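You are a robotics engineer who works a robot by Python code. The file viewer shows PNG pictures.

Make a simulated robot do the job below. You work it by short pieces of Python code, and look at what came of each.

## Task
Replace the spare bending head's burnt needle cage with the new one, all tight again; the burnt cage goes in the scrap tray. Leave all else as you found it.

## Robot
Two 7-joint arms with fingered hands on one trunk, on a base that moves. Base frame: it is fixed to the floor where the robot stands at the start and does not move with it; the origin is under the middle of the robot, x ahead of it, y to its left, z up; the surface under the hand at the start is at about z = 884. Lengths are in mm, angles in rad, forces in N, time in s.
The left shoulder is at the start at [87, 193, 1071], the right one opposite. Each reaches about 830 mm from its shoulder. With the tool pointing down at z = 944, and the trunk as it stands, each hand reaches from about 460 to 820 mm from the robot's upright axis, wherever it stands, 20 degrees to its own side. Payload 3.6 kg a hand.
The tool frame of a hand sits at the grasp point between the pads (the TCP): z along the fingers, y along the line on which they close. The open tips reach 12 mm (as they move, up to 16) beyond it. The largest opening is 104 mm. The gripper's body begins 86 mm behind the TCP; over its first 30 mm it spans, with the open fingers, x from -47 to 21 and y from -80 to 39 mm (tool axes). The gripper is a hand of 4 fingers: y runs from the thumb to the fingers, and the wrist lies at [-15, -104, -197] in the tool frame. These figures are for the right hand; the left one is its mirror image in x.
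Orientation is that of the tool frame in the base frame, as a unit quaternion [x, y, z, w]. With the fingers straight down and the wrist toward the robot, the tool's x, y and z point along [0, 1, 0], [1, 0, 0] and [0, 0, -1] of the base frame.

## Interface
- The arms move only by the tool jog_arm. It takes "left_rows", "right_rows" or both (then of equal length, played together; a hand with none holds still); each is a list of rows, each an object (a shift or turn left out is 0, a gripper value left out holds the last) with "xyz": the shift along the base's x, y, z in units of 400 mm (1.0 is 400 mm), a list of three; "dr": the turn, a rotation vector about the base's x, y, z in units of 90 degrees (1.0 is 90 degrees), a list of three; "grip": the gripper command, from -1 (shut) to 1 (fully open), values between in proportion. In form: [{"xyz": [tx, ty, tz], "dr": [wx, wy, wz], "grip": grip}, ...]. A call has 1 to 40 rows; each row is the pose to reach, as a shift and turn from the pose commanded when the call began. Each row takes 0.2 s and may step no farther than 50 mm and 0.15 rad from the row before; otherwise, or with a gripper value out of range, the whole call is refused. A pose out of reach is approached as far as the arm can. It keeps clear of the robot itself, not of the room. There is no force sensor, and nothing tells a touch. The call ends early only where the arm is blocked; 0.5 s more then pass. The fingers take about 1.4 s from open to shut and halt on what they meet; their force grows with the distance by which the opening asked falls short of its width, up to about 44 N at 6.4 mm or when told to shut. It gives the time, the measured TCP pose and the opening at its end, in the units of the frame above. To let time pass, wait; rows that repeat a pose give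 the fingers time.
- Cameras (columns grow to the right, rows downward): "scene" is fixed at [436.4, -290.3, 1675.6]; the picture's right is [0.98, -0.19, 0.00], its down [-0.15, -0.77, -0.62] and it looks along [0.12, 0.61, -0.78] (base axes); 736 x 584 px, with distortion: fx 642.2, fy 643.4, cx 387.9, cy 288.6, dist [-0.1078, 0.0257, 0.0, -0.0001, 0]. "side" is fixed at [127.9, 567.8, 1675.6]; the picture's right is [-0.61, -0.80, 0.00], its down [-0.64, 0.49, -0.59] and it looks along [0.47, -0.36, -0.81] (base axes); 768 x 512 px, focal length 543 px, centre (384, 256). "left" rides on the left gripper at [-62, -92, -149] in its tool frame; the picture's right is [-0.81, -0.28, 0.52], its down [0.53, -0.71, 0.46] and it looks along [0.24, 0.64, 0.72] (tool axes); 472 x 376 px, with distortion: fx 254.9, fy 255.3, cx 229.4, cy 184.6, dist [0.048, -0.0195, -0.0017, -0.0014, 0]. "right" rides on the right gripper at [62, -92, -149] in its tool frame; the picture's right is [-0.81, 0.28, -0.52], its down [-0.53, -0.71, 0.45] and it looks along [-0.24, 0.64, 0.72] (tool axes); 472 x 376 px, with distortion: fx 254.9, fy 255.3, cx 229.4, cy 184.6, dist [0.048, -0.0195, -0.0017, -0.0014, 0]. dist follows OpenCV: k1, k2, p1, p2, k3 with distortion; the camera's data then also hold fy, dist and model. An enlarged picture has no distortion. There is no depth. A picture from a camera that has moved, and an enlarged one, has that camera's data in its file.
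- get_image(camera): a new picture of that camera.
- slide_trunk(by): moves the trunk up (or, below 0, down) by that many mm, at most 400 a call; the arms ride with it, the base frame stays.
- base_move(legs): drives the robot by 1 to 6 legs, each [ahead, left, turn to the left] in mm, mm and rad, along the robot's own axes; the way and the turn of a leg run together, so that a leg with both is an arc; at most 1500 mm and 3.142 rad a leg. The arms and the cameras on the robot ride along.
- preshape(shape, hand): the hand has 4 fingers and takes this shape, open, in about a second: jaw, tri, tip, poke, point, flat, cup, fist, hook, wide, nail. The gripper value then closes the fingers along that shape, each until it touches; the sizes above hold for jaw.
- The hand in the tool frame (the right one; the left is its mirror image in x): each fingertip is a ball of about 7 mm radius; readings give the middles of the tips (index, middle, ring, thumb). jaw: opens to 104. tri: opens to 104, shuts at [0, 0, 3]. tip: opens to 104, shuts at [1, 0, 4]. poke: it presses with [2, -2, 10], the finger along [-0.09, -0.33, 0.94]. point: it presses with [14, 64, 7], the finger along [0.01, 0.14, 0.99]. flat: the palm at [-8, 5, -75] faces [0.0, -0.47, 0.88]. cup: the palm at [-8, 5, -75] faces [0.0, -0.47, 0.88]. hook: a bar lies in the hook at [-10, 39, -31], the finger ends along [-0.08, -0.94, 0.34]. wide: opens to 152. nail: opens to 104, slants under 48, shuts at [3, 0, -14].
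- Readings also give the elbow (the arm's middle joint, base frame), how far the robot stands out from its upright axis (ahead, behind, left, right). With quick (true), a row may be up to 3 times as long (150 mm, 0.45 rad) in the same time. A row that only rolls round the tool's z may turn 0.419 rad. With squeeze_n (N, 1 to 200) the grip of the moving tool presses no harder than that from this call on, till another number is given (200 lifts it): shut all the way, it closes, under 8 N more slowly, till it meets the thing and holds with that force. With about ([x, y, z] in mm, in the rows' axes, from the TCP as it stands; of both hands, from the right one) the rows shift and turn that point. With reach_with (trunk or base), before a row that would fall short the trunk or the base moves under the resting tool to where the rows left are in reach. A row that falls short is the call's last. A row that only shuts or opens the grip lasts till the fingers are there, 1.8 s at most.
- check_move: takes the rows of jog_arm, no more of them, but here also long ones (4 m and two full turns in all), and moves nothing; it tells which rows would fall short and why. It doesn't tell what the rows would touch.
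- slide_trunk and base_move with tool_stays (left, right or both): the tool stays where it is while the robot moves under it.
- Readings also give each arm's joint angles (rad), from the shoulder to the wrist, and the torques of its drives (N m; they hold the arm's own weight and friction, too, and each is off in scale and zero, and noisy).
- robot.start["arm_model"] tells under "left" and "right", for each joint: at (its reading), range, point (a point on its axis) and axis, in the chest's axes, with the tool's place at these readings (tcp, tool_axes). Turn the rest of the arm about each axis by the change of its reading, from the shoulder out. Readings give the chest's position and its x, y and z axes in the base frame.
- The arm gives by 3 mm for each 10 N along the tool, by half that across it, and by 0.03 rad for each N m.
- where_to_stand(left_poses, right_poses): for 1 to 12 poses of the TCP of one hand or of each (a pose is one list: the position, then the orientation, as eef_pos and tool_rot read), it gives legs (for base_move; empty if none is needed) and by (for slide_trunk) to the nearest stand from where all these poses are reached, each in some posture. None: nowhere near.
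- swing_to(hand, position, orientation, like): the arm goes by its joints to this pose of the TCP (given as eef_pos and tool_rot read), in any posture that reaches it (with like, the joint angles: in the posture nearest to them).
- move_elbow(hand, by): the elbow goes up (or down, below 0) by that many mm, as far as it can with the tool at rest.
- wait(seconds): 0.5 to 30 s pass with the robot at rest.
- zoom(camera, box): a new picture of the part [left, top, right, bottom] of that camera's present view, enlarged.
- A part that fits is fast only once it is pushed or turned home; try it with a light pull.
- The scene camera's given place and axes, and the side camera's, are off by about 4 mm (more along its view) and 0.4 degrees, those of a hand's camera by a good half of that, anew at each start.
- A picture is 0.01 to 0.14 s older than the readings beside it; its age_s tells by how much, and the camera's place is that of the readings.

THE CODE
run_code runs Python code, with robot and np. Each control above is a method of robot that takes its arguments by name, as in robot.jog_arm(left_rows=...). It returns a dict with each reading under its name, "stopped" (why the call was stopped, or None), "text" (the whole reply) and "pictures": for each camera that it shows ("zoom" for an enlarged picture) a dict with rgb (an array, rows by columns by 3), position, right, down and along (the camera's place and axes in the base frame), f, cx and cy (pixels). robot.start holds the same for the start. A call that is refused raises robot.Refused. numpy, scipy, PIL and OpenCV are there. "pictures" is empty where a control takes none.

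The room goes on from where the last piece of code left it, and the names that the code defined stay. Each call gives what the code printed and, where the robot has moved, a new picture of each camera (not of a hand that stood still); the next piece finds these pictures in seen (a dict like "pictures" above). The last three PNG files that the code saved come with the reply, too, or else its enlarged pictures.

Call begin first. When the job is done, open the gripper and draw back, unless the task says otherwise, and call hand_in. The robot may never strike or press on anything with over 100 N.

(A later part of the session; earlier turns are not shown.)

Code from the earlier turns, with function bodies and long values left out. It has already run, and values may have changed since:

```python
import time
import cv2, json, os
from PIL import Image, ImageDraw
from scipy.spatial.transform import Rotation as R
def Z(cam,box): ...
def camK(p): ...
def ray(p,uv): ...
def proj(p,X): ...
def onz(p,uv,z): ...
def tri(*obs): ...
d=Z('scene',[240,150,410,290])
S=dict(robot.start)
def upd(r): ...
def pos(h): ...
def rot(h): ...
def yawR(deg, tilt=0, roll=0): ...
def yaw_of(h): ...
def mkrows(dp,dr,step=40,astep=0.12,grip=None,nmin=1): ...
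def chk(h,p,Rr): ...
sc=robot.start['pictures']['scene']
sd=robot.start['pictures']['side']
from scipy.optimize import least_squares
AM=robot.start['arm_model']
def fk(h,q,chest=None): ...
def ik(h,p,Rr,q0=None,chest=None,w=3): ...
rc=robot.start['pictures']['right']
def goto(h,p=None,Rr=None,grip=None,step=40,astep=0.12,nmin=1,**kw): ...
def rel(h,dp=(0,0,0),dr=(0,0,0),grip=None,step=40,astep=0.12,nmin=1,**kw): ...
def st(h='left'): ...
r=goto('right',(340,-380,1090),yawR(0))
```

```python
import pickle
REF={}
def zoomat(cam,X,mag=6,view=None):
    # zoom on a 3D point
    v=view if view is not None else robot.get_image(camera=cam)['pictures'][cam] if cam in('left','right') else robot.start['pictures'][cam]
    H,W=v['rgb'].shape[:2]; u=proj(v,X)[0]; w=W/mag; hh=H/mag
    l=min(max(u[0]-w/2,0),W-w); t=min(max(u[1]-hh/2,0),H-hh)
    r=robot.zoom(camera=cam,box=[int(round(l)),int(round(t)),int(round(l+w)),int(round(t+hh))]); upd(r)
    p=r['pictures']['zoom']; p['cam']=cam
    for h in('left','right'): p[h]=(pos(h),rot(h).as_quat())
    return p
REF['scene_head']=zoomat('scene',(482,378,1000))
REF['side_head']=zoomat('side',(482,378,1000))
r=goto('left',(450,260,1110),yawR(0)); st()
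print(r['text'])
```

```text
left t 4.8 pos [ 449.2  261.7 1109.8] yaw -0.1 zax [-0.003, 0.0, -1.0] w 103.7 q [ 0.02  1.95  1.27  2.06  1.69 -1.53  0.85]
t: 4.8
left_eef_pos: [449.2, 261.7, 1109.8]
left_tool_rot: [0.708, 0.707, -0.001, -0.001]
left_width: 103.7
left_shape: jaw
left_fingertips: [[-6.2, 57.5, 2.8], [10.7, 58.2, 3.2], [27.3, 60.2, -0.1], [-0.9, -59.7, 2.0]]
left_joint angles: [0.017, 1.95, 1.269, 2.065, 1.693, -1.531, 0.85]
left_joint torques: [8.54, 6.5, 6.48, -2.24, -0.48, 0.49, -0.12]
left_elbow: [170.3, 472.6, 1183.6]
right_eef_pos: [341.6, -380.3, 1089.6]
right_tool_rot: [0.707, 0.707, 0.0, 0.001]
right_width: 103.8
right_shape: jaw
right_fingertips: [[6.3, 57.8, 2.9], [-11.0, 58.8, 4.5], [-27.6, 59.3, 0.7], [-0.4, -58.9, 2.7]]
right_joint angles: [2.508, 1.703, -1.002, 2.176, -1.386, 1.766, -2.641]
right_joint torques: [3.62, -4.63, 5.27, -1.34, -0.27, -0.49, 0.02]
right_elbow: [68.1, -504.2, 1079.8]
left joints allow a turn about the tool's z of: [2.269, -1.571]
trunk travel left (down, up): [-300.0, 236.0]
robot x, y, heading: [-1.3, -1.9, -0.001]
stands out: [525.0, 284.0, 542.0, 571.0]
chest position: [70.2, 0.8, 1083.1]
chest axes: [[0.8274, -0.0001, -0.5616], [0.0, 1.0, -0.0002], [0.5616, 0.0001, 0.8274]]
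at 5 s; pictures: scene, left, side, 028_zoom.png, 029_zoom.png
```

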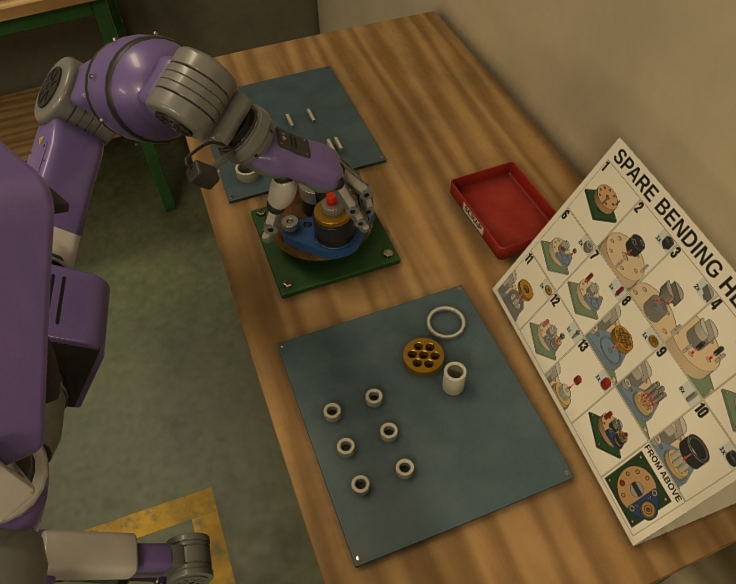

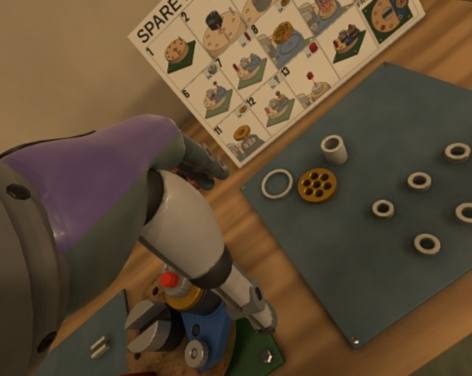

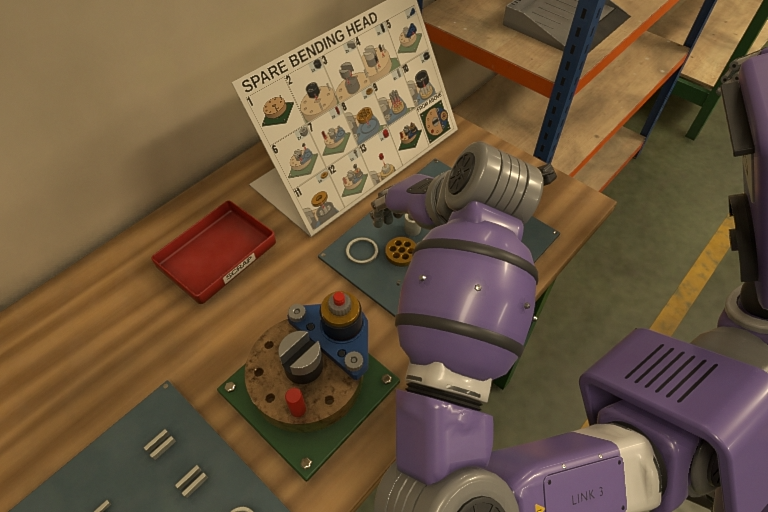

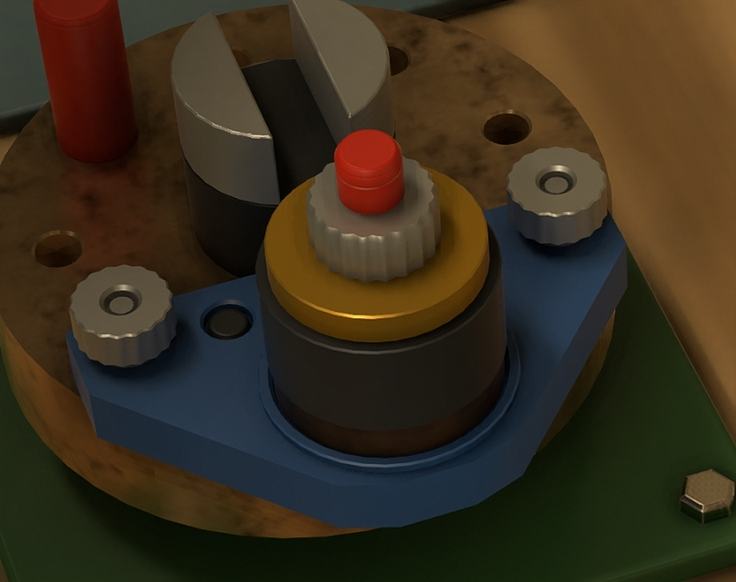

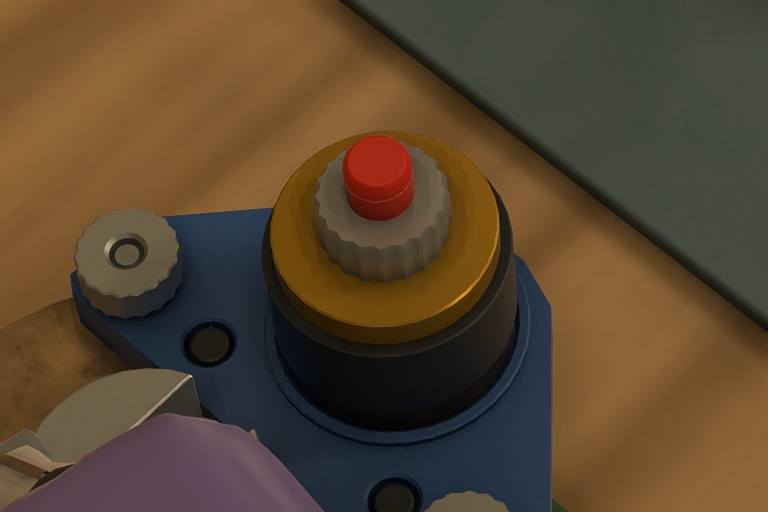

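```python
REF['side_head2']=zoomat('side',(465,420,980),4)
FT={}
def setgrip(h,g,**kw):
    return upd(robot.jog_arm(**{h+'_rows':[{'grip':float(g)}]},**kw))
for shp in('jaw','tri','nail','tip'):
    upd(robot.preshape(shape=shp,hand='left'))
    for g in(1,0.3,0,-0.3,-0.5,-0.7,-0.85,-1):
        setgrip('left',g)
        FT[shp,g]=(S['left_width'],S['left_fingertips'])
        print(shp,g,S['left_width'],S['left_fingertips'])
    setgrip('left',-0.7)
    p=zoomat('scene',pos('left')+[0,0,30],4)
    Image.fromarray(p['rgb']).save(f'shape_{shp}.png')
```

```text
jaw 1 103.7 [[-6.2, 57.5, 2.8], [10.7, 58.2, 3.2], [27.3, 60.2, -0.1], [-0.9, -59.7, 2.0]]
jaw 0.3 69.5 [[-6.0, 40.5, 3.8], [11.2, 40.5, 3.8], [27.1, 40.7, 0.4], [0.2, -40.6, 4.1]]
jaw 0 51.0 [[-6.3, 33.2, 3.9], [10.7, 32.5, 4.2], [27.3, 34.2, -0.4], [-0.6, -32.5, 3.2]]
jaw -0.3 34.9 [[-6.4, 25.4, 4.3], [11.1, 24.9, 3.9], [27.0, 25.8, -0.3], [-0.1, -24.9, 3.1]]
jaw -0.5 24.7 [[-5.6, 17.7, 3.9], [11.0, 19.5, 3.9], [26.8, 19.5, -0.1], [0.2, -17.8, 2.0]]
jaw -0.7 15.4 [[-5.5, 13.3, 4.5], [10.4, 14.8, 2.7], [27.3, 15.2, -0.1], [-0.7, -13.2, 1.6]]
jaw -0.85 6.7 [[-6.3, 10.3, 2.7], [11.2, 10.4, 4.1], [27.1, 11.8, 0.3], [0.6, -7.9, 2.6]]
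jaw -1 0.0 [[-6.9, 6.0, 4.7], [11.6, 3.3, 3.6], [26.9, 3.7, 0.2], [-0.1, -0.9, 2.0]]
tri 1 97.9 [[-9.3, 56.9, 4.8], [8.1, 59.9, 4.1], [24.5, -6.3, -54.8], [0.1, -59.3, 1.3]]
tri 0.3 67.4 [[-9.0, 41.0, 4.3], [8.0, 39.8, 4.5], [24.5, -6.3, -54.8], [0.3, -40.1, 3.2]]
tri 0 50.8 [[-9.0, 32.4, 4.1], [8.7, 32.5, 4.1], [24.5, -6.3, -54.8], [-0.3, -34.3, 2.9]]
tri -0.3 34.6 [[-8.3, 25.5, 4.4], [8.9, 25.3, 4.1], [24.5, -6.3, -54.8], [0.9, -25.9, 2.9]]
tri -0.5 23.3 [[-8.2, 18.5, 2.8], [8.8, 18.2, 3.5], [24.5, -6.3, -54.8], [-0.2, -14.5, 2.6]]
tri -0.7 12.1 [[-7.5, 12.9, 3.3], [8.3, 14.1, 3.5], [25.2, -6.9, -55.4], [0.4, -12.9, 2.7]]
tri -0.85 6.9 [[-8.1, 9.9, 2.9], [8.5, 9.0, 3.7], [24.9, -7.2, -56.1], [-0.4, -8.1, 2.0]]
tri -1 0.1 [[-8.0, 3.1, 3.4], [9.1, 0.8, 1.6], [24.2, -6.6, -58.1], [-0.3, 2.0, 0.7]]
nail 1 100.1 [[-0.6, 53.2, 3.7], [9.1, -4.3, -46.9], [25.2, -7.3, -55.8], [0.5, -59.1, 1.6]]
nail 0.3 69.7 [[-1.3, 29.3, 2.3], [9.4, -3.7, -48.7], [24.6, -7.1, -57.5], [-0.4, -30.6, 2.2]]
nail 0 37.6 [[-2.0, 18.9, -12.6], [9.4, -3.7, -48.7], [24.6, -7.1, -57.5], [-1.0, -21.3, -11.6]]
nail -0.3 34.6 [[-2.2, 24.2, -13.9], [9.4, -4.3, -47.3], [25.4, -7.4, -56.3], [-1.2, -24.5, -15.3]]
nail -0.5 25.9 [[-2.2, 20.4, -14.5], [9.4, -4.3, -47.3], [25.2, -7.2, -55.0], [-2.7, -19.7, -15.1]]
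nail -0.7 11.3 [[-4.2, 7.2, -16.9], [8.8, -4.4, -49.1], [24.0, -7.1, -57.9], [-2.9, -9.3, -19.5]]
nail -0.85 6.4 [[-4.7, 10.9, -14.3], [8.7, -3.8, -46.9], [25.6, -6.8, -55.3], [-3.7, -11.0, -15.1]]
nail -1 0.0 [[-4.6, 3.7, -15.1], [8.6, -4.3, -49.2], [24.9, -6.5, -56.9], [-2.7, -6.8, -16.7]]
tip 1 94.0 [[-0.6, 58.0, 1.9], [7.7, -3.2, -47.5], [25.3, -7.7, -55.3], [-0.3, -59.0, 2.0]]
tip 0.3 66.3 [[0.2, 40.6, 4.1], [8.2, -3.6, -47.8], [25.3, -7.7, -55.3], [0.6, -41.5, 2.9]]
tip 0 51.0 [[0.4, 32.8, 3.4], [8.2, -3.6, -47.8], [25.3, -7.7, -55.3], [-0.8, -34.1, 2.3]]
tip -0.3 33.4 [[0.0, 23.7, 4.3], [8.2, -3.6, -47.8], [25.3, -7.7, -55.3], [0.2, -25.7, 2.2]]
tip -0.5 21.6 [[0.6, 18.9, 4.2], [8.2, -3.6, -47.8], [24.6, -6.8, -56.1], [0.1, -18.8, 2.7]]
tip -0.7 13.5 [[-0.3, 13.4, 3.6], [8.2, -3.6, -47.8], [24.5, -6.3, -55.3], [0.2, -13.4, 2.4]]
tip -0.85 5.7 [[-1.4, 9.2, 3.9], [9.1, -4.5, -47.6], [24.7, -7.9, -56.2], [0.0, -11.6, 3.3]]
tip -1 0.0 [[-1.9, 4.4, 4.3], [9.1, -3.5, -50.2], [25.7, -6.9, -58.3], [4.7, -1.3, 1.3]]
at 46 s; pictures: scene, left, side, shape_tri.png, shape_nail.png, shape_tip.png
```

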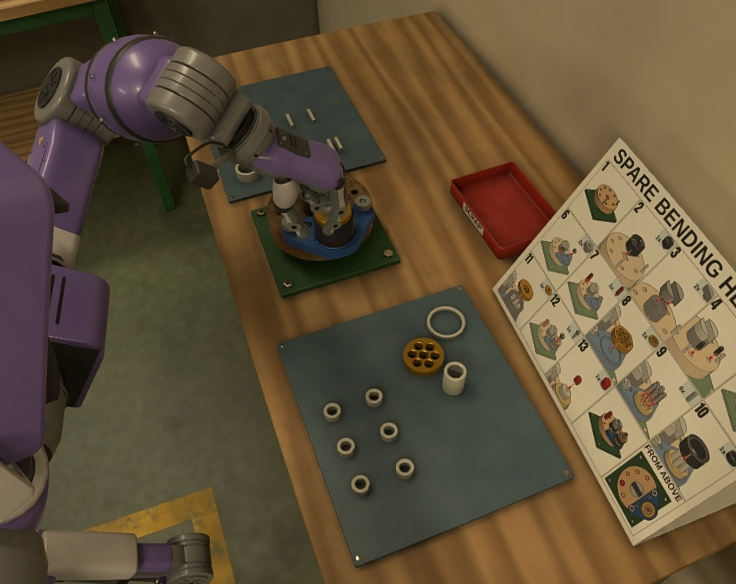

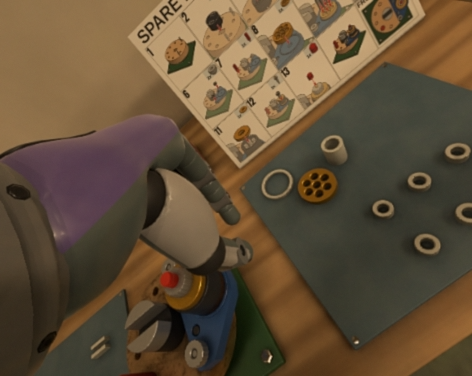

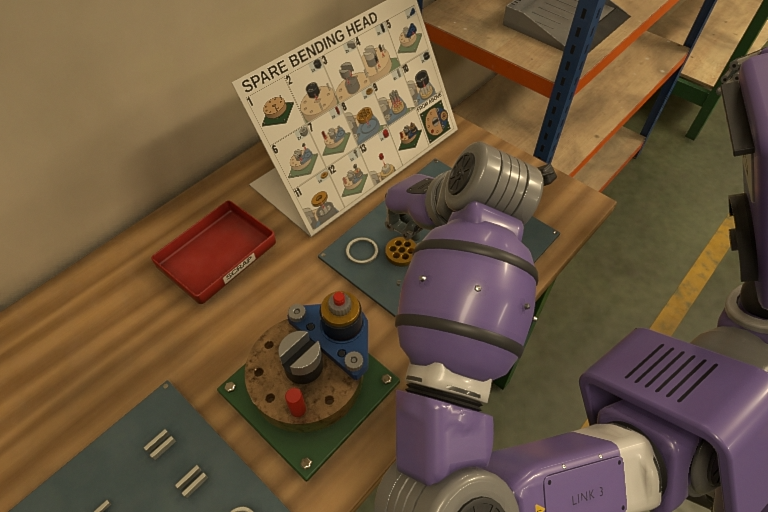

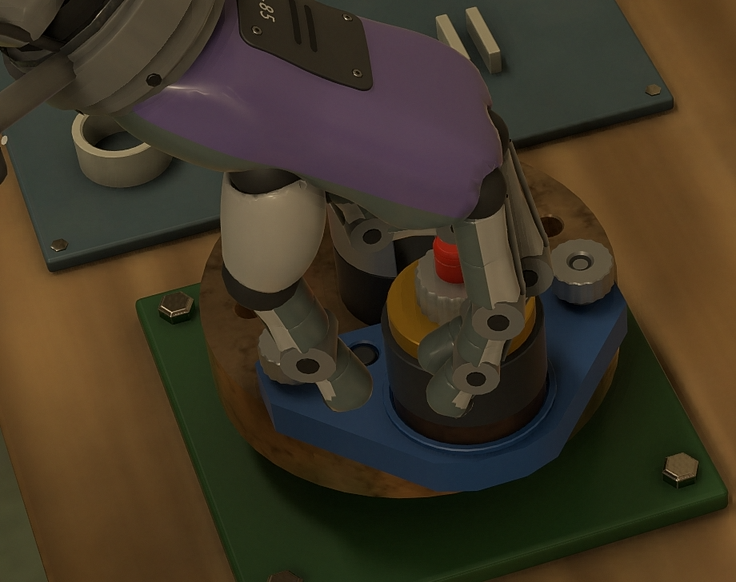

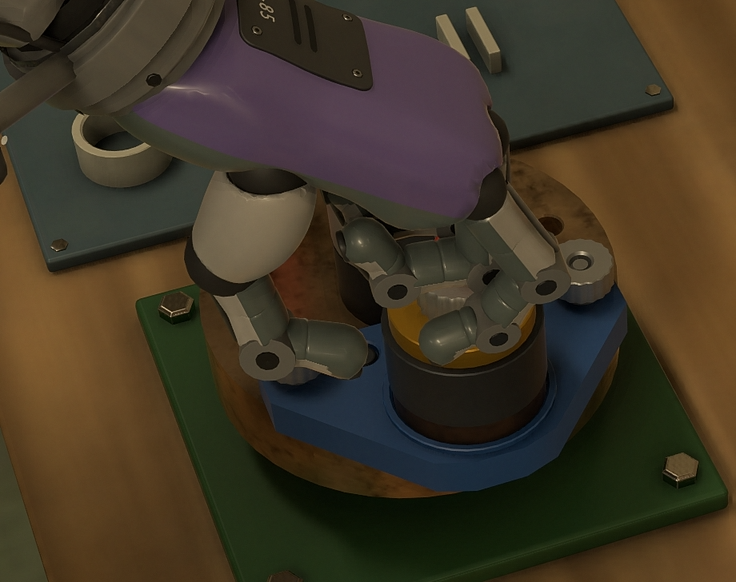

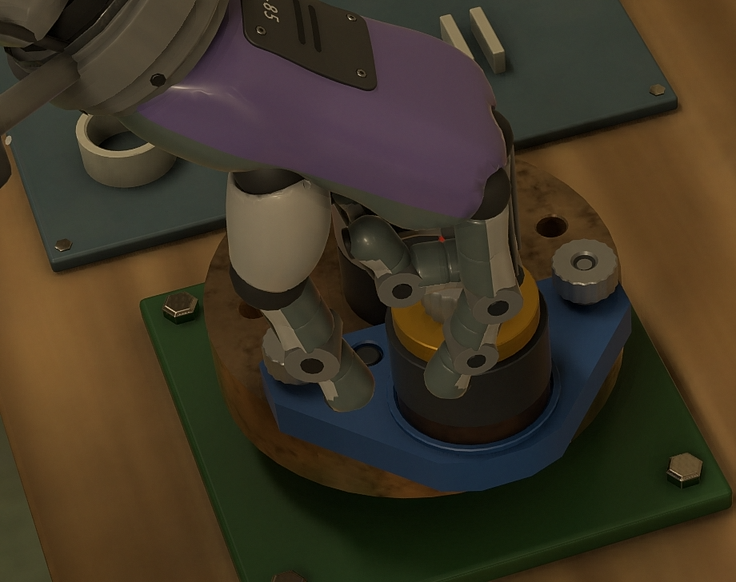

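```python
upd(robot.preshape(shape='tri',hand='left'))
r=goto('left',(490,230,1000),yawR(-20)); st()
p1=zoomat('left',(579,186,895),5)
p2=zoomat('left',(498,135,896),6)
p3=zoomat('scene',(590,170,900),6)
```

```text
left t 48.7 pos [ 487.2  227.3 1000.9] yaw -20.0 zax [-0.001, 0.002, -1.0] w 95.5 q [-0.24  1.92  1.17  2.12  1.59 -1.15  0.58]
at 52 s; pictures: scene, left, side, 081_zoom.png, 083_zoom.png, 084_zoom.png
```

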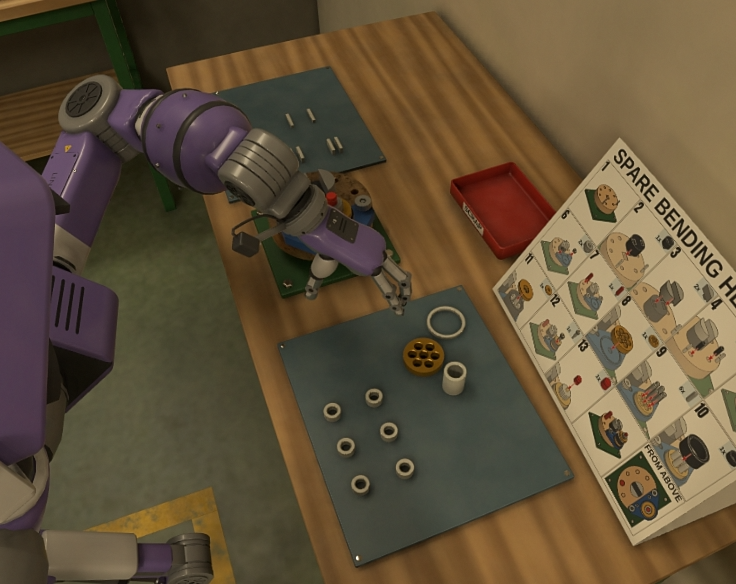

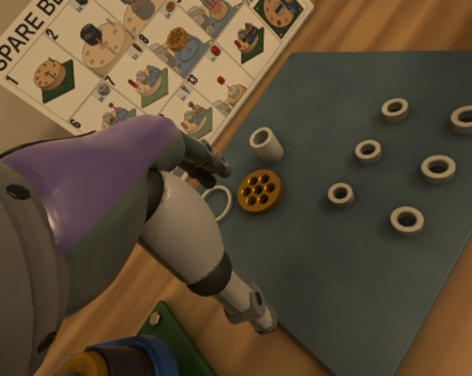

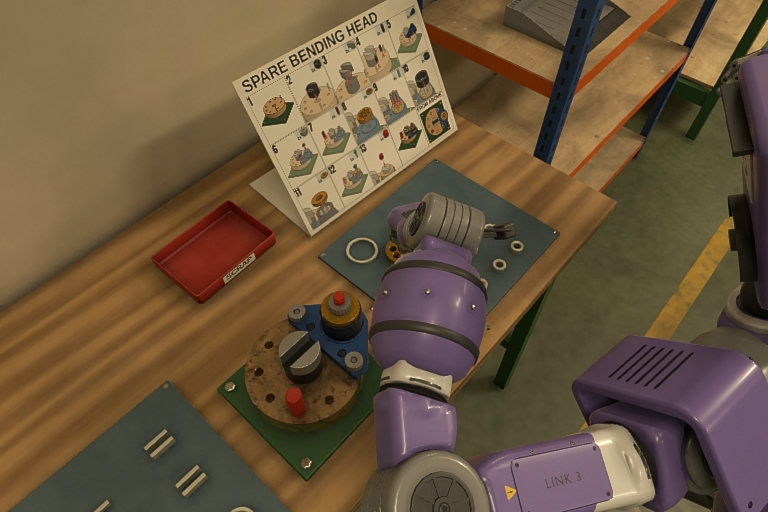

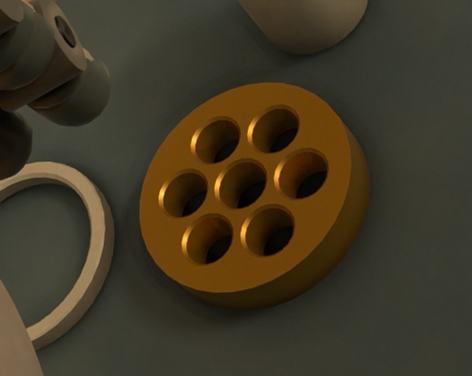

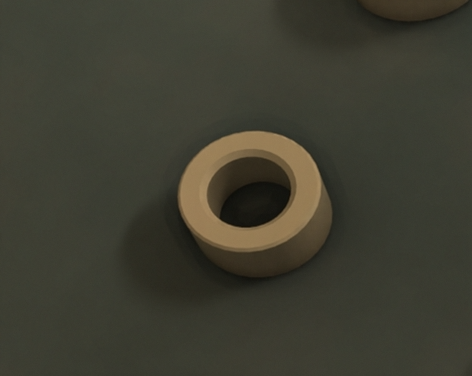

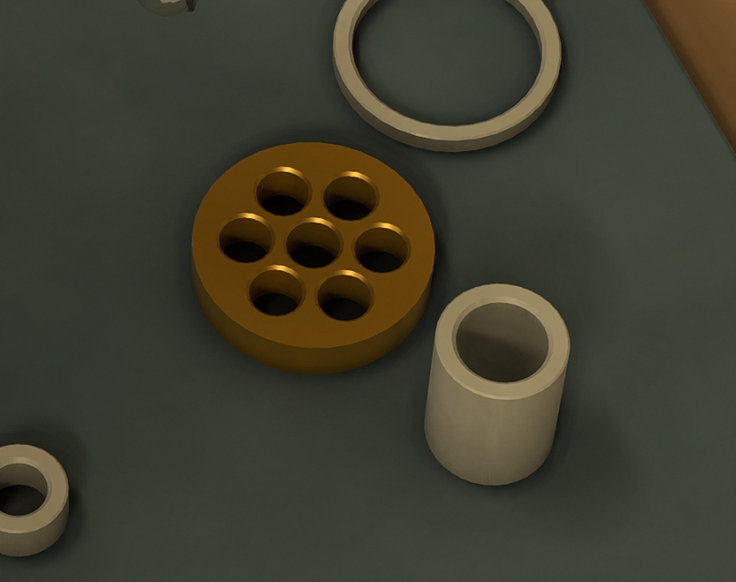

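```python
from scipy.ndimage import map_coordinates, gaussian_filter
CORR={k:np.zeros(6) for k in('scene','side','left','right')}
def camK(p):
    K=np.array([[p['f'],0,p['cx']],[0,p.get('fy',p['f']),p['cy']],[0,0,1.]])
    d=np.array(p.get('dist',[0,0,0,0,0]),float)
    Rm=np.array([p['right'],p['down'],p['along']],float)
    U,S_,Vt=np.linalg.svd(Rm); Rm=U@Vt; o=np.array(p['position'],float)
    c=CORR.get(p.get('cam'))
    if c is not None:
        o=o+Rm.T@c[:3]; Rm=R.from_rotvec(c[3:]).as_matrix()@Rm
    return K,d,Rm,o
def proj(p,X):
    K,d,Rm,o=camK(p)
    Y=(np.atleast_2d(np.array(X,float))-o)@Rm.T
    x=Y[:,0]/Y[:,2];y=Y[:,1]/Y[:,2];r2=x*x+y*y
    f=1+d[0]*r2+d[1]*r2**2+d[4]*r2**3
    xd=x*f+2*d[2]*x*y+d[3]*(r2+2*x*x); yd=y*f+d[2]*(r2+2*y*y)+2*d[3]*x*y
    return np.c_[K[0,0]*xd+K[0,2],K[1,1]*yd+K[1,2]]
def circ(C,r,n=72,ax=None,a0=0,a1=2*np.pi):
    t=np.linspace(a0,a1,n,endpoint=False)
    if ax is None: e1,e2=np.array([1.,0,0]),np.array([0,1.,0])
    else:
        ax=np.array(ax,float)/np.linalg.norm(ax); e1=np.cross([0,1.,0],ax);e1/=np.linalg.norm(e1);e2=np.cross(ax,e1)
    return np.array(C,float)+r*(np.outer(np.cos(t),e1)+np.outer(np.sin(t),e2))
def rectify(p,C,half,res=0.1,sig=0.7):
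    n=int(half/res); g=np.arange(-n,n+1)*res
    Xs,Ys=np.meshgrid(g,g,indexing='ij')
    uv=proj(p,np.c_[Xs.ravel()+C[0],Ys.ravel()+C[1],np.full(Xs.size,C[2])])
    im=p['rgb'].astype(float)
    out=np.stack([map_coordinates(gaussian_filter(im[...,k],sig),[uv[:,1],uv[:,0]],order=1,mode='nearest').reshape(Xs.shape) for k in range(3)],-1)
    return out,g
def fitcirc(p,C,r,search=4,dr=0.8,sign=0,fixr=False):
    res=0.1; im,g=rectify(p,C,r+search+2,res); n=len(g)//2
    L=np.log(im.mean(-1)+15); gx,gy=np.gradient(gaussian_filter(L,1.2))
    t=np.linspace(0,2*np.pi,120,endpoint=False); ct,stt=np.cos(t),np.sin(t)
    def G(x,y,c,s):
        v=map_coordinates(gx,[x/res+n,y/res+n],order=1)*c+map_coordinates(gy,[x/res+n,y/res+n],order=1)*s
        return np.abs(v) if sign==0 else np.maximum(sign*v,0)
    ss=np.arange(-search,search+.01,0.2); A,B=np.meshgrid(ss,ss,indexing='ij')
    best=None
    for rr in ([r] if fixr else np.arange(r-dr,r+dr+.01,0.2)):
        sc_=np.sqrt(G(A[...,None]+rr*ct,B[...,None]+rr*stt,ct,stt)).mean(-1)
        i=np.unravel_index(sc_.argmax(),sc_.shape)
        if best is None or sc_[i]>best[0]: best=(sc_[i],A[i],B[i],rr)
    x=np.array(best[1:])
    for it in range(2):
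        off=np.arange(-.5,.51,.025)
        rr=x[2]+off[None,:]
        v=G(x[0]+rr*ct[:,None],x[1]+rr*stt[:,None],ct[:,None],stt[:,None])
        j=v.argmax(1); w=v.max(1); ok=(j>0)&(j<len(off)-1)&(w>0.15*np.median(w))
        P=np.c_[x[0]+(x[2]+off[j])*ct,x[1]+(x[2]+off[j])*stt][ok]
        if len(P)<20: return None
        s=least_squares(lambda y:np.hypot(P[:,0]-y[0],P[:,1]-y[1])-(r if fixr else y[2]),x,loss='cauchy',f_scale=0.1); x=s.x
    e=np.abs(s.fun)
    return dict(C=np.array([C[0]+x[0],C[1]+x[1],C[2]]),r=x[2],inl=float((e<0.15).sum()/len(t)),score=best[0])
def draw(p,curves=(),pts=(),name=None,scale=1):
    im=cv2.resize(p['rgb'],None,fx=scale,fy=scale,interpolation=cv2.INTER_CUBIC) if scale!=1 else p['rgb'].copy()
    im=np.ascontiguousarray(im)
    cols=[(0,255,0),(0,255,255),(255,0,255),(255,255,0),(255,80,80),(255,255,255)]
    for i,c in enumerate(curves):
        uv=(proj(p,c)+.5)*scale-.5
        for u in uv:
            if abs(u).max()<1e4: cv2.circle(im,(int(round(u[0])),int(round(u[1]))),0 if scale==1 else 1,cols[i%6],-1)
    for i,X in enumerate(pts):
        u=(proj(p,X)[0]+.5)*scale-.5
        if abs(u).max()<1e4: cv2.drawMarker(im,(int(round(u[0])),int(round(u[1]))),cols[i%6],cv2.MARKER_CROSS,9,1)
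    if name: Image.fromarray(im).save(name)
    return im
def mosaic(ims,name,cols=3,w=None):
    H=max(i.shape[0] for i in ims);W=max(i.shape[1] for i in ims)
    rows=(len(ims)+cols-1)//cols; M=np.zeros((rows*H,cols*W,3),np.uint8)
    for k,i in enumerate(ims): M[(k//cols)*H:(k//cols)*H+i.shape[0],(k%cols)*W:(k%cols)*W+i.shape[1]]=i
    if w: M=cv2.resize(M,(w,int(M.shape[0]*w/M.shape[1])),interpolation=cv2.INTER_AREA)
    Image.fromarray(M).save(name)
f1=fitcirc(p2,(498,135,896),11,search=7,dr=1.5,sign=-1); print(f1)
f2=fitcirc(p1,(579,186,895),28,search=7,dr=2,sign=-1); print(f2)
f3=fitcirc(p3,(579,186,895),28,search=7,dr=2,sign=-1); print(f3)
f4=fitcirc(p3,(610,137,925),15,search=7,dr=2,sign=-1); print(f4)
mosaic([draw(p2,[circ(f1['C'],f1['r'])]),draw(p1,[circ(f2['C'],f2['r'])])],'o1.png',2)
draw(p3,[circ(f3['C'],f3['r']),circ(f4['C'],f4['r'])],name='o2.png')
Image.fromarray(REF['side_head2']['rgb']).save('o3.png')
```

```text
Traceback (most recent call last):
  File "code13", line 34, in fitcirc
    res=0.1; im,g=rectify(p,C,r+search+2,res); n=len(g)//2
                  ~~~~~~~^^^^^^^^^^^^^^^^^^^^
  File "code13", line 29, in rectify
    uv=proj(p,np.c_[Xs.ravel()+C[0],Ys.ravel()+C[1],np.full(Xs.size,C[2])])
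  File "code13", line 14, in proj
    K,d,Rm,o=camK(p)
             ~~~~^^^
  File "code13", line 7, in camK
    Rm=np.array([p['right'],p['down'],p['along']],float)
ValueError: setting an array element with a sequence. The requested array has an inhomogeneous shape after 1 dimensions. The detected shape was (3,) + inhomogeneous part.
at 52 s; pictures: none, as the robot has not moved
```

```python
def fixp(p):
    if isinstance(p['right'],tuple):
        p['pose_right']=p['right'];p['pose_left']=p.pop('left');p['right']=np.cross(p['down'],p['along'])
for p in [p1,p2,p3]+list(REF.values()): fixp(p)
def tag(p,cam):
    p['cam']=cam
    for h in('left','right'): p['pose_'+h]=(pos(h),rot(h).as_quat())
    return p
def img(cam):
    r=upd(robot.get_image(camera=cam)); return tag(r['pictures'][cam],cam)
sc['cam']='scene'; sd['cam']='side'
def zoomat(cam,X,mag=6,view=None):
    v=view if view is not None else img(cam) if cam in('left','right') else {'scene':sc,'side':sd}[cam]
    H,W=v['rgb'].shape[:2]; u=proj(v,X)[0]; w=W/mag; hh=H/mag
    l=min(max(u[0]-w/2,0),W-w); t=min(max(u[1]-hh/2,0),H-hh)
    r=upd(robot.zoom(camera=cam,box=[int(round(l)),int(round(t)),int(round(l+w)),int(round(t+hh))]))
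    return tag(r['pictures']['zoom'],cam)
f1=fitcirc(p2,(498,135,896),11,search=7,dr=1.5,sign=-1); print(f1)
f2=fitcirc(p1,(579,186,895),28,search=7,dr=2,sign=-1); print(f2)
f3=fitcirc(p3,(579,186,895),28,search=7,dr=2,sign=-1); print(f3)
f4=fitcirc(p3,(610,137,925),15,search=7,dr=2,sign=-1); print(f4)
mosaic([draw(p2,[circ(f1['C'],f1['r'])]),draw(p1,[circ(f2['C'],f2['r'])])],'o1.png',2)
draw(p3,[circ(f3['C'],f3['r']),circ(f4['C'],f4['r'])],name='o2.png')
Image.fromarray(REF['side_head2']['rgb']).save('o3.png')
```

```text
{'C': array([496.53, 134.28, 896.  ]), 'r': np.float64(11.565871735144562), 'inl': 0.9583333333333334, 'score': np.float64(0.32935732690147596)}
{'C': array([579.01, 185.25, 895.  ]), 'r': np.float64(29.294258982640642), 'inl': 0.975, 'score': np.float64(0.23231340015793775)}
{'C': array([581.54, 188.42, 895.  ]), 'r': np.float64(29.300653523966567), 'inl': 0.975, 'score': np.float64(0.23968498241625202)}
{'C': array([612.28, 136.16, 925.  ]), 'r': np.float64(15.321379606973203), 'inl': 0.9416666666666667, 'score': np.float64(0.2898448051818109)}
at 52 s; pictures: o1.png, o2.png, o3.png
```

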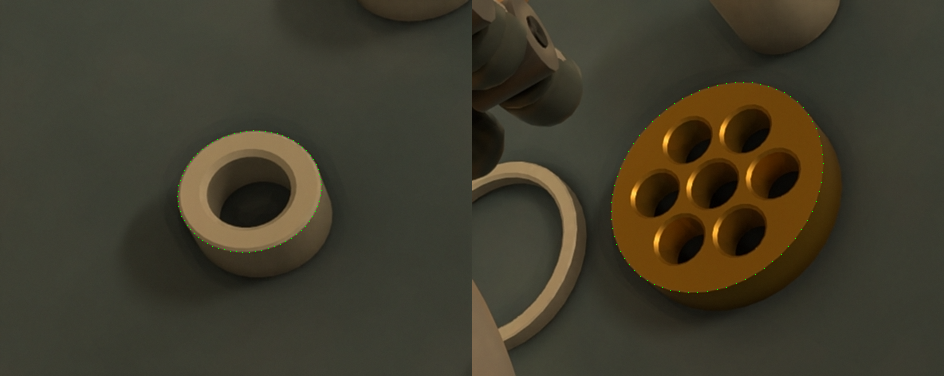

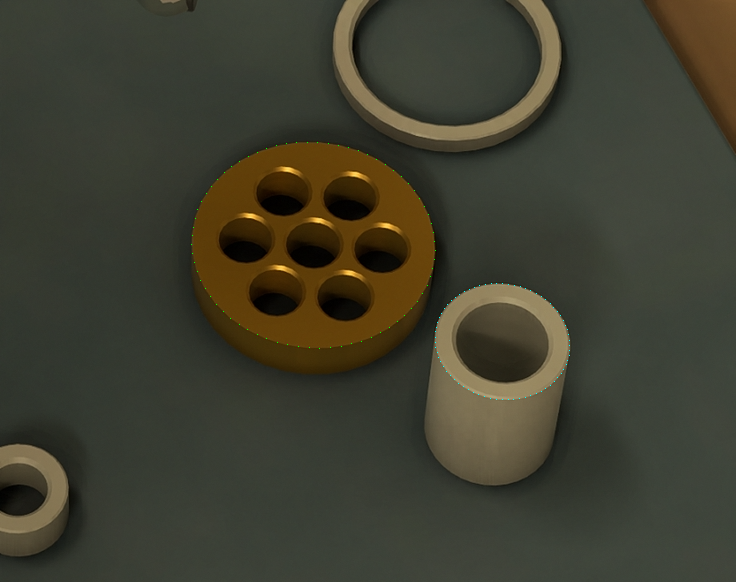

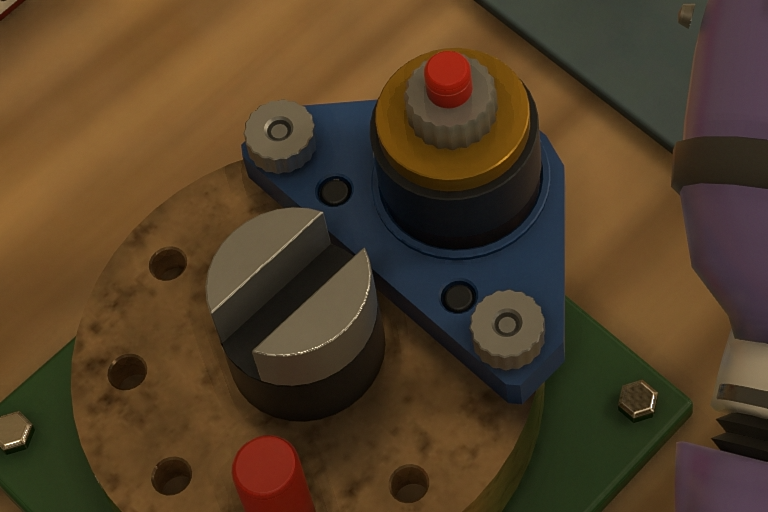

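```python
sh2=REF['side_head2']; sch=REF['scene_head']; d['cam']='scene'
print('pin',tri((sh2,(266,465)),(d,(193,87))))
print('jaw corners',tri((sh2,(323,212)),(sch,(352,117))),tri((sh2,(364,250)),(sch,(272,138))),tri((sh2,(253,351)),(sch,(212,12))))
print('hole',tri((sh2,(409,483)),(sch,(58,248))),tri((sh2,(168,263)),(sch,(507,128))))
print('sheet',tri((sd,(312,235)),(sc,(493,289))),tri((sd,(457,129)),(sc,(635,545))),onz(sd,(312,235),880),onz(sd,(412,0),1143))
# obstacles as vertical cylinders (x,y,r,top)
OBS={'roller':[482,378,33,1047],'jaws':[468,450,30,1015],'pin':[412,500,12,1015],'nutR':[533,423,15,985],'nutL':[419,402,15,985],'disc':[468,450,90,970],'tube':[610,136,16,926]}
def body(h,q,chest=None):
    P,T,pp=fk(h,q,chest); sg=1 if h=='right' else -1
    el=pp[3]; wr=P+T@np.array([-15*sg,-104,-197]); cam=P+T@np.array([62*sg,-92,-149]); palm=P+T@np.array([-10*sg,10,-95])
    out=[]
    for s in np.linspace(0,1,8): out.append((el+(wr-el)*s,72))
    for s in np.linspace(0,1,5): out.append((wr+(palm-wr)*s,55-15*s))
    out.append((cam,28))
    for s in np.linspace(0,1,4): out.append((pp[1]+(el-pp[1])*s,60))
    return out
def clear(h,q,chest=None):
    m=(1e9,None)
    for i,(c,r) in enumerate(body(h,q,chest)):
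        for k,(x,y,rr,top) in OBS.items():
            dd=np.hypot(max(np.hypot(c[0]-x,c[1]-y)-rr,0),max(c[2]-top,0))-r
            if dd<m[0]: m=(round(dd,1),k,i)
        if c[0]>300 and c[2]-r-884<m[0]: m=(round(c[2]-r-884,1),'table',i)
    return m
def plan(p,Rr,h='left',q0=None):
    q,e,m=ik(h,np.array(p,float),Rr,q0); return dict(err=round(e,1),margin=round(m,2),clear=clear(h,q))
print(clear('left',S['left_joint angles']))
cal=[((500,200,980),(-20,0,0)),((520,150,970),(10,0,0)),((470,170,980),(-60,0,0)),((560,200,1000),(-90,0,0)),((470,110,1000),(-10,20,0)),((520,130,1000),(-30,-15,0)),((540,130,1000),(40,0,15)),
((470,400,1110),(0,0,0)),((480,440,1110),(-50,0,0)),((440,380,1110),(50,0,0)),((500,450,1110),(-100,0,0)),((460,370,1110),(90,0,0)),((470,430,1100),(-10,-20,-15))]
for p,a_ in cal: print(p,a_,plan(p,yawR(*a_)))
```

```text
pin (array([ 417.92,  497.29, 1001.32]), [2.75, 2.75])
jaw corners (array([ 483.02,  433.49, 1005.38]), [2.97, 2.97]) (array([ 462.12,  430.15, 1005.05]), [2.9, 2.9]) (array([ 452.7 ,  480.2 , 1005.44]), [2.7, 2.7])
hole (array([403.23, 456.15, 952.15]), [2.73, 2.73]) (array([528.26, 479.65, 951.17]), [2.94, 2.94])
sheet (array([715.95, 292.09, 882.23]), [3.28, 3.28]) (array([ 776.16, -125.38,  878.72]), [3.04, 3.04]) [713.7  290.94 880.  ] [ 878.78  -69.81 1143.  ]
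(np.float64(81.4), 'roller', 11)
(500, 200, 980) (-20, 0, 0) {'err': np.float64(0.0), 'margin': np.float64(0.39), 'clear': (np.float64(95.1), 'roller', 10)}
(520, 150, 970) (10, 0, 0) {'err': np.float64(0.0), 'margin': np.float64(0.25), 'clear': (np.float64(115.0), 'roller', 3)}
(470, 170, 980) (-60, 0, 0) {'err': np.float64(0.0), 'margin': np.float64(0.49), 'clear': (np.float64(79.4), 'roller', 6)}
(560, 200, 1000) (-90, 0, 0) {'err': np.float64(0.0), 'margin': np.float64(0.25), 'clear': (np.float64(50.9), 'roller', 3)}
(470, 110, 1000) (-10, 20, 0) {'err': np.float64(0.0), 'margin': np.float64(0.16), 'clear': (np.float64(131.7), 'roller', 2)}
(520, 130, 1000) (-30, -15, 0) {'err': np.float64(0.0), 'margin': np.float64(0.31), 'clear': (np.float64(104.2), 'roller', 5)}
(540, 130, 1000) (40, 0, 15) {'err': np.float64(36.0), 'margin': np.float64(0.0), 'clear': (np.float64(82.4), 'roller', 0)}
(470, 400, 1110) (0, 0, 0) {'err': np.float64(0.0), 'margin': np.float64(0.63), 'clear': (np.float64(118.0), 'roller', 12)}
(480, 440, 1110) (-50, 0, 0) {'err': np.float64(0.0), 'margin': np.float64(0.38), 'clear': (np.float64(120.6), 'roller', 12)}
(440, 380, 1110) (50, 0, 0) {'err': np.float64(0.0), 'margin': np.float64(0.37), 'clear': (np.float64(118.5), 'roller', 12)}
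(500, 450, 1110) (-100, 0, 0) {'err': np.float64(28.8), 'margin': np.float64(0.0), 'clear': (np.float64(106.5), 'roller', 12)}
(460, 370, 1110) (90, 0, 0) {'err': np.float64(0.1), 'margin': np.float64(0.15), 'clear': (np.float64(118.0), 'roller', 12)}
(470, 430, 1100) (-10, -20, -15) {'err': np.float64(0.0), 'margin': np.float64(0.74), 'clear': (np.float64(112.5), 'roller', 12)}
at 52 s; pictures: none, as the robot has not moved
```

```python
OBS.update({'jaws':[468,456,28,1006],'pin':[418,497,12,1002],'disc':[468,456,90,970]})
FEAT={'h1':[(497,135,896),11.55],'h2':[(438,124,896),11.55],'h3':[(508,81,896),11.55],'h4':[(449,70,896),11.55],'h5':[(518,27,896),11.55],'h6':[(459,16,896),11.55],
'cage':[(579,186,895),29.3],'tube':[(610,136,925),15.3],'ring':[(626,241,888.5),29],'washer':[(482,378,1015),27],'cap':[(482,378,1046),7.5],'pin':[(418,497,1001),9],'nutR':[(533,423,983),13],'nutL':[(418.5,402,983),13]}
handpoly=np.array([[0,150],[150,110],[190,120],[240,170],[225,200],[235,260],[285,310],[280,340],[240,330],[150,265],[60,330],[40,376],[0,376]],np.int32)
DATA=[]
def collect(cam,vid,names=None):
    v=img(cam); H,W=v['rgb'].shape[:2]; got=[]
    for k,(C,r_) in FEAT.items():
        if names and k not in names: continue
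        K,dd,Rm,o=camK(v)
        if (np.array(C)-o)@Rm[2]<50: continue
        uv=proj(v,circ(C,r_+3,16))
        if uv.min()<2 or uv[:,0].max()>W-2 or uv[:,1].max()>H-2: continue
        if cam=='left' and any(cv2.pointPolygonTest(handpoly,(float(u[0]),float(u[1])),False)>0 for u in uv): continue
        ext=(uv.max(0)-uv.min(0))*1.3+8; mag=min(6,W/ext[0],H/ext[1])
        DATA.append(dict(vid=vid,feat=k,p=zoomat(cam,C,mag,view=v))); got.append(k)
    print(cam,vid,got)
t0=time.time()
for i,(p,a_) in enumerate([((490,230,1000),(-20,0,0)),((520,190,970),(10,0,0)),((470,210,980),(-60,0,0)),((540,190,1010),(-90,0,0)),((470,130,1000),(-10,20,0)),((520,130,1000),(-30,-15,0)),((500,170,1000),(25,0,0))]):
    goto('left',p,yawR(*a_)); upd(robot.wait(seconds=0.5)); st(); print(clear('left',S['left_joint angles']))
    collect('left',f'L{i}')
print(time.time()-t0)
```

```text
left t 55.5 pos [490.8 231.3 999.1] yaw -19.8 zax [-0.001, 0.002, -1.0] w 95.5 q [-0.24  1.92  1.16  2.11  1.59 -1.14  0.56]
(np.float64(78.1), 'roller', 11)
left L0 ['h1', 'h2', 'h3', 'h4', 'h5', 'cage', 'tube']
left t 63.2 pos [521.1 191.4 970.3] yaw 9.7 zax [0.003, -0.003, -1.0] w 95.5 q [-0.28  2.21  1.08  2.13  1.31 -1.27  1.38]
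(np.float64(109.2), 'roller', 11)
left L1 ['h1', 'h3', 'cage', 'tube']
left t 70.1 pos [471.3 209.5 980.4] yaw -59.6 zax [0.007, -0.002, -1.0] w 95.5 q [-0.34  1.92  1.18  1.98  2.05 -1.06 -0.36]
(np.float64(67.3), 'roller', 6)
left L2 ['h1', 'h2', 'h3', 'h4', 'h5', 'h6']
left t 77.1 pos [ 541.4  189.6 1009.4] yaw -89.9 zax [-0.004, 0.002, -1.0] w 95.5 q [-0.55  2.29  1.34  1.39  2.38 -1.39 -1.06]
(np.float64(66.9), 'roller', 3)
left L3 ['h1', 'h2', 'h3', 'h4', 'h5', 'h6']
left t 85.5 pos [468.3 130.3 999.6] yaw -10.3 zax [-0.336, 0.061, -0.94] w 95.5 q [-0.1   2.44  0.96  1.94  1.95 -1.19  0.86]
(np.float64(141.3), 'tube', 12)
left L4 ['h1', 'h2', 'h3', 'h4', 'h5', 'h6']
left t 92.8 pos [ 518.8  129.9 1001.2] yaw -29.8 zax [0.224, -0.129, -0.966] w 95.5 q [-0.14  2.11  0.93  2.21  1.33 -0.69  0.83]
(np.float64(110.9), 'roller', 6)
left L5 ['h1', 'h3', 'h4', 'h5', 'h6']
left t 99.8 pos [500.1 169.6 998. ] yaw 24.8 zax [-0.001, -0.002, -1.0] w 95.5 q [-0.05  2.43  0.92  2.13  1.5  -1.33  1.72]
(np.float64(130.5), 'roller', 12)
left L6 ['h1', 'h2', 'h3', 'h4', 'cage', 'tube']
86.52008128166199
at 104 s; pictures: scene, left, side, 144_zoom.png, 145_zoom.png, 146_zoom.png
```

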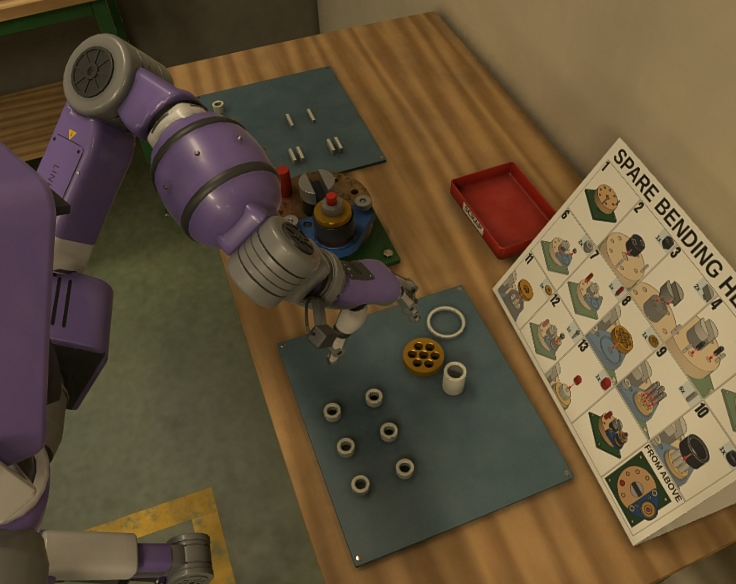

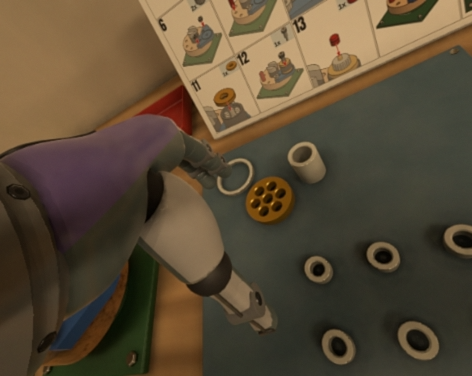

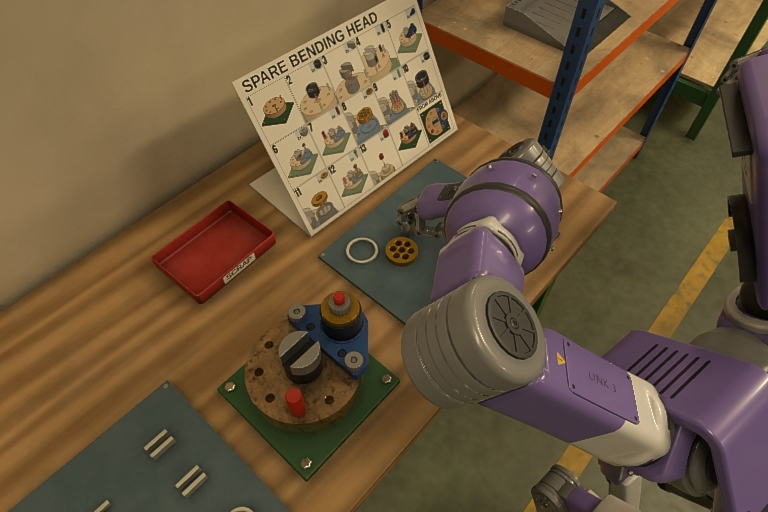

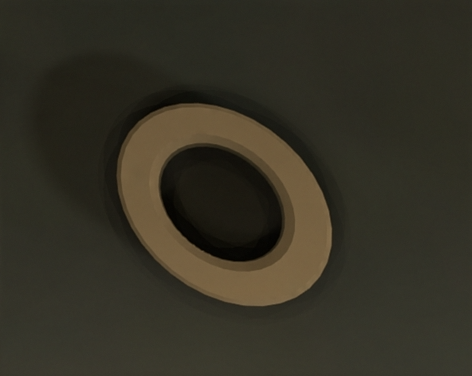

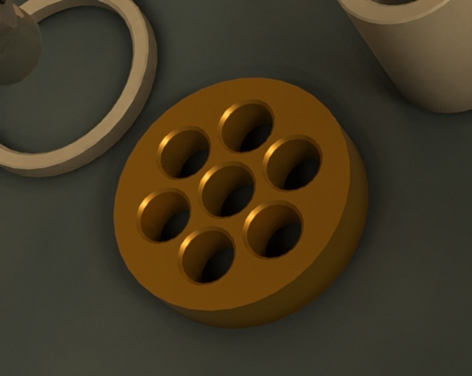

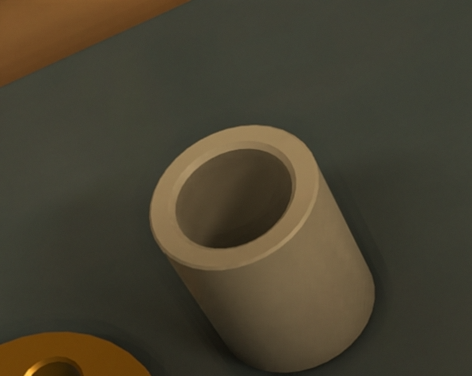

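```python
goto('left',(500,200,1115),yawR(0))
collect('side','side',['washer','cap','pin','nutR','nutL','ring'])
for i,(p,a_) in enumerate([((430,410,1110),(0,0,0)),((480,470,1110),(-50,0,0)),((440,440,1100),(-10,-20,-15)),((400,370,1110),(50,0,0)),((420,330,1110),(90,0,0))]):
    goto('left',p,yawR(*a_)); upd(robot.wait(seconds=0.5)); st(); print(clear('left',S['left_joint angles']))
    collect('left',f'M{i}')
goto('left',(380,520,1120),yawR(0)); st()
collect('side','side',['h1','h2','h3','h4','h5','h6','cage','tube'])
collect('scene','scene')
```

```text
side side ['ring', 'washer', 'cap', 'pin', 'nutR', 'nutL']
left t 115.0 pos [ 429.1  412.9 1110.6] yaw 0.0 zax [0.0, -0.003, -1.0] w 95.5 q [ 0.32  1.68  1.02  1.84  1.66 -1.64  0.36]
(np.float64(120.5), 'roller', 12)
left M0 ['cage', 'tube', 'ring', 'washer', 'cap', 'nutR', 'nutL']
left t 123.0 pos [ 481.4  468.1 1109.5] yaw -50.1 zax [0.005, 0.004, -1.0] w 95.5 q [ 0.    1.96  0.98  1.03  2.26 -1.67 -0.94]
(np.float64(127.5), 'roller', 12)
left M1 ['h1', 'h2', 'h3', 'h4', 'h5', 'h6', 'cage', 'tube', 'ring', 'washer', 'cap', 'pin', 'nutR', 'nutL']
left t 135.4 pos [ 438.7  439.5 1100.1] yaw -4.6 zax [0.294, -0.301, -0.907] w 95.5 q [ 0.23  1.37  1.17  1.79  1.78 -1.39  0.11]
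(np.float64(122.7), 'roller', 12)
left M2 ['cage', 'tube', 'ring', 'washer', 'cap', 'nutR', 'nutL']
left t 144.1 pos [ 400.2  370.4 1108.5] yaw 49.9 zax [0.001, -0.003, -1.0] w 95.5 q [ 0.22  1.86  1.1   2.1   1.5  -2.    1.45]
(np.float64(124.0), 'roller', 12)
left M3 ['washer', 'cap', 'nutR', 'nutL']
left t 150.0 pos [ 420.  331. 1112.] yaw 89.8 zax [0.0, 0.004, -1.0] w 95.5 q [ 0.32  2.37  0.68  1.89  1.86 -1.96  2.17]
(np.float64(128.7), 'roller', 12)
left M4 ['washer', 'cap', 'nutR', 'nutL']
left t 156.6 pos [ 380.6  518.8 1118.8] yaw 0.2 zax [0.001, 0.004, -1.0] w 95.5 q [ 1.21  1.49  0.38  1.6   1.49 -1.92  0.  ]
side side ['h1', 'h2', 'h3', 'h4', 'h5', 'h6', 'cage', 'tube']
scene scene ['h1', 'h2', 'h3', 'h4', 'h5', 'h6', 'cage', 'tube', 'ring', 'washer', 'cap', 'pin', 'nutR', 'nutL']
at 172 s; pictures: scene, left, side, 229_zoom.png, 230_zoom.png, 231_zoom.png
```

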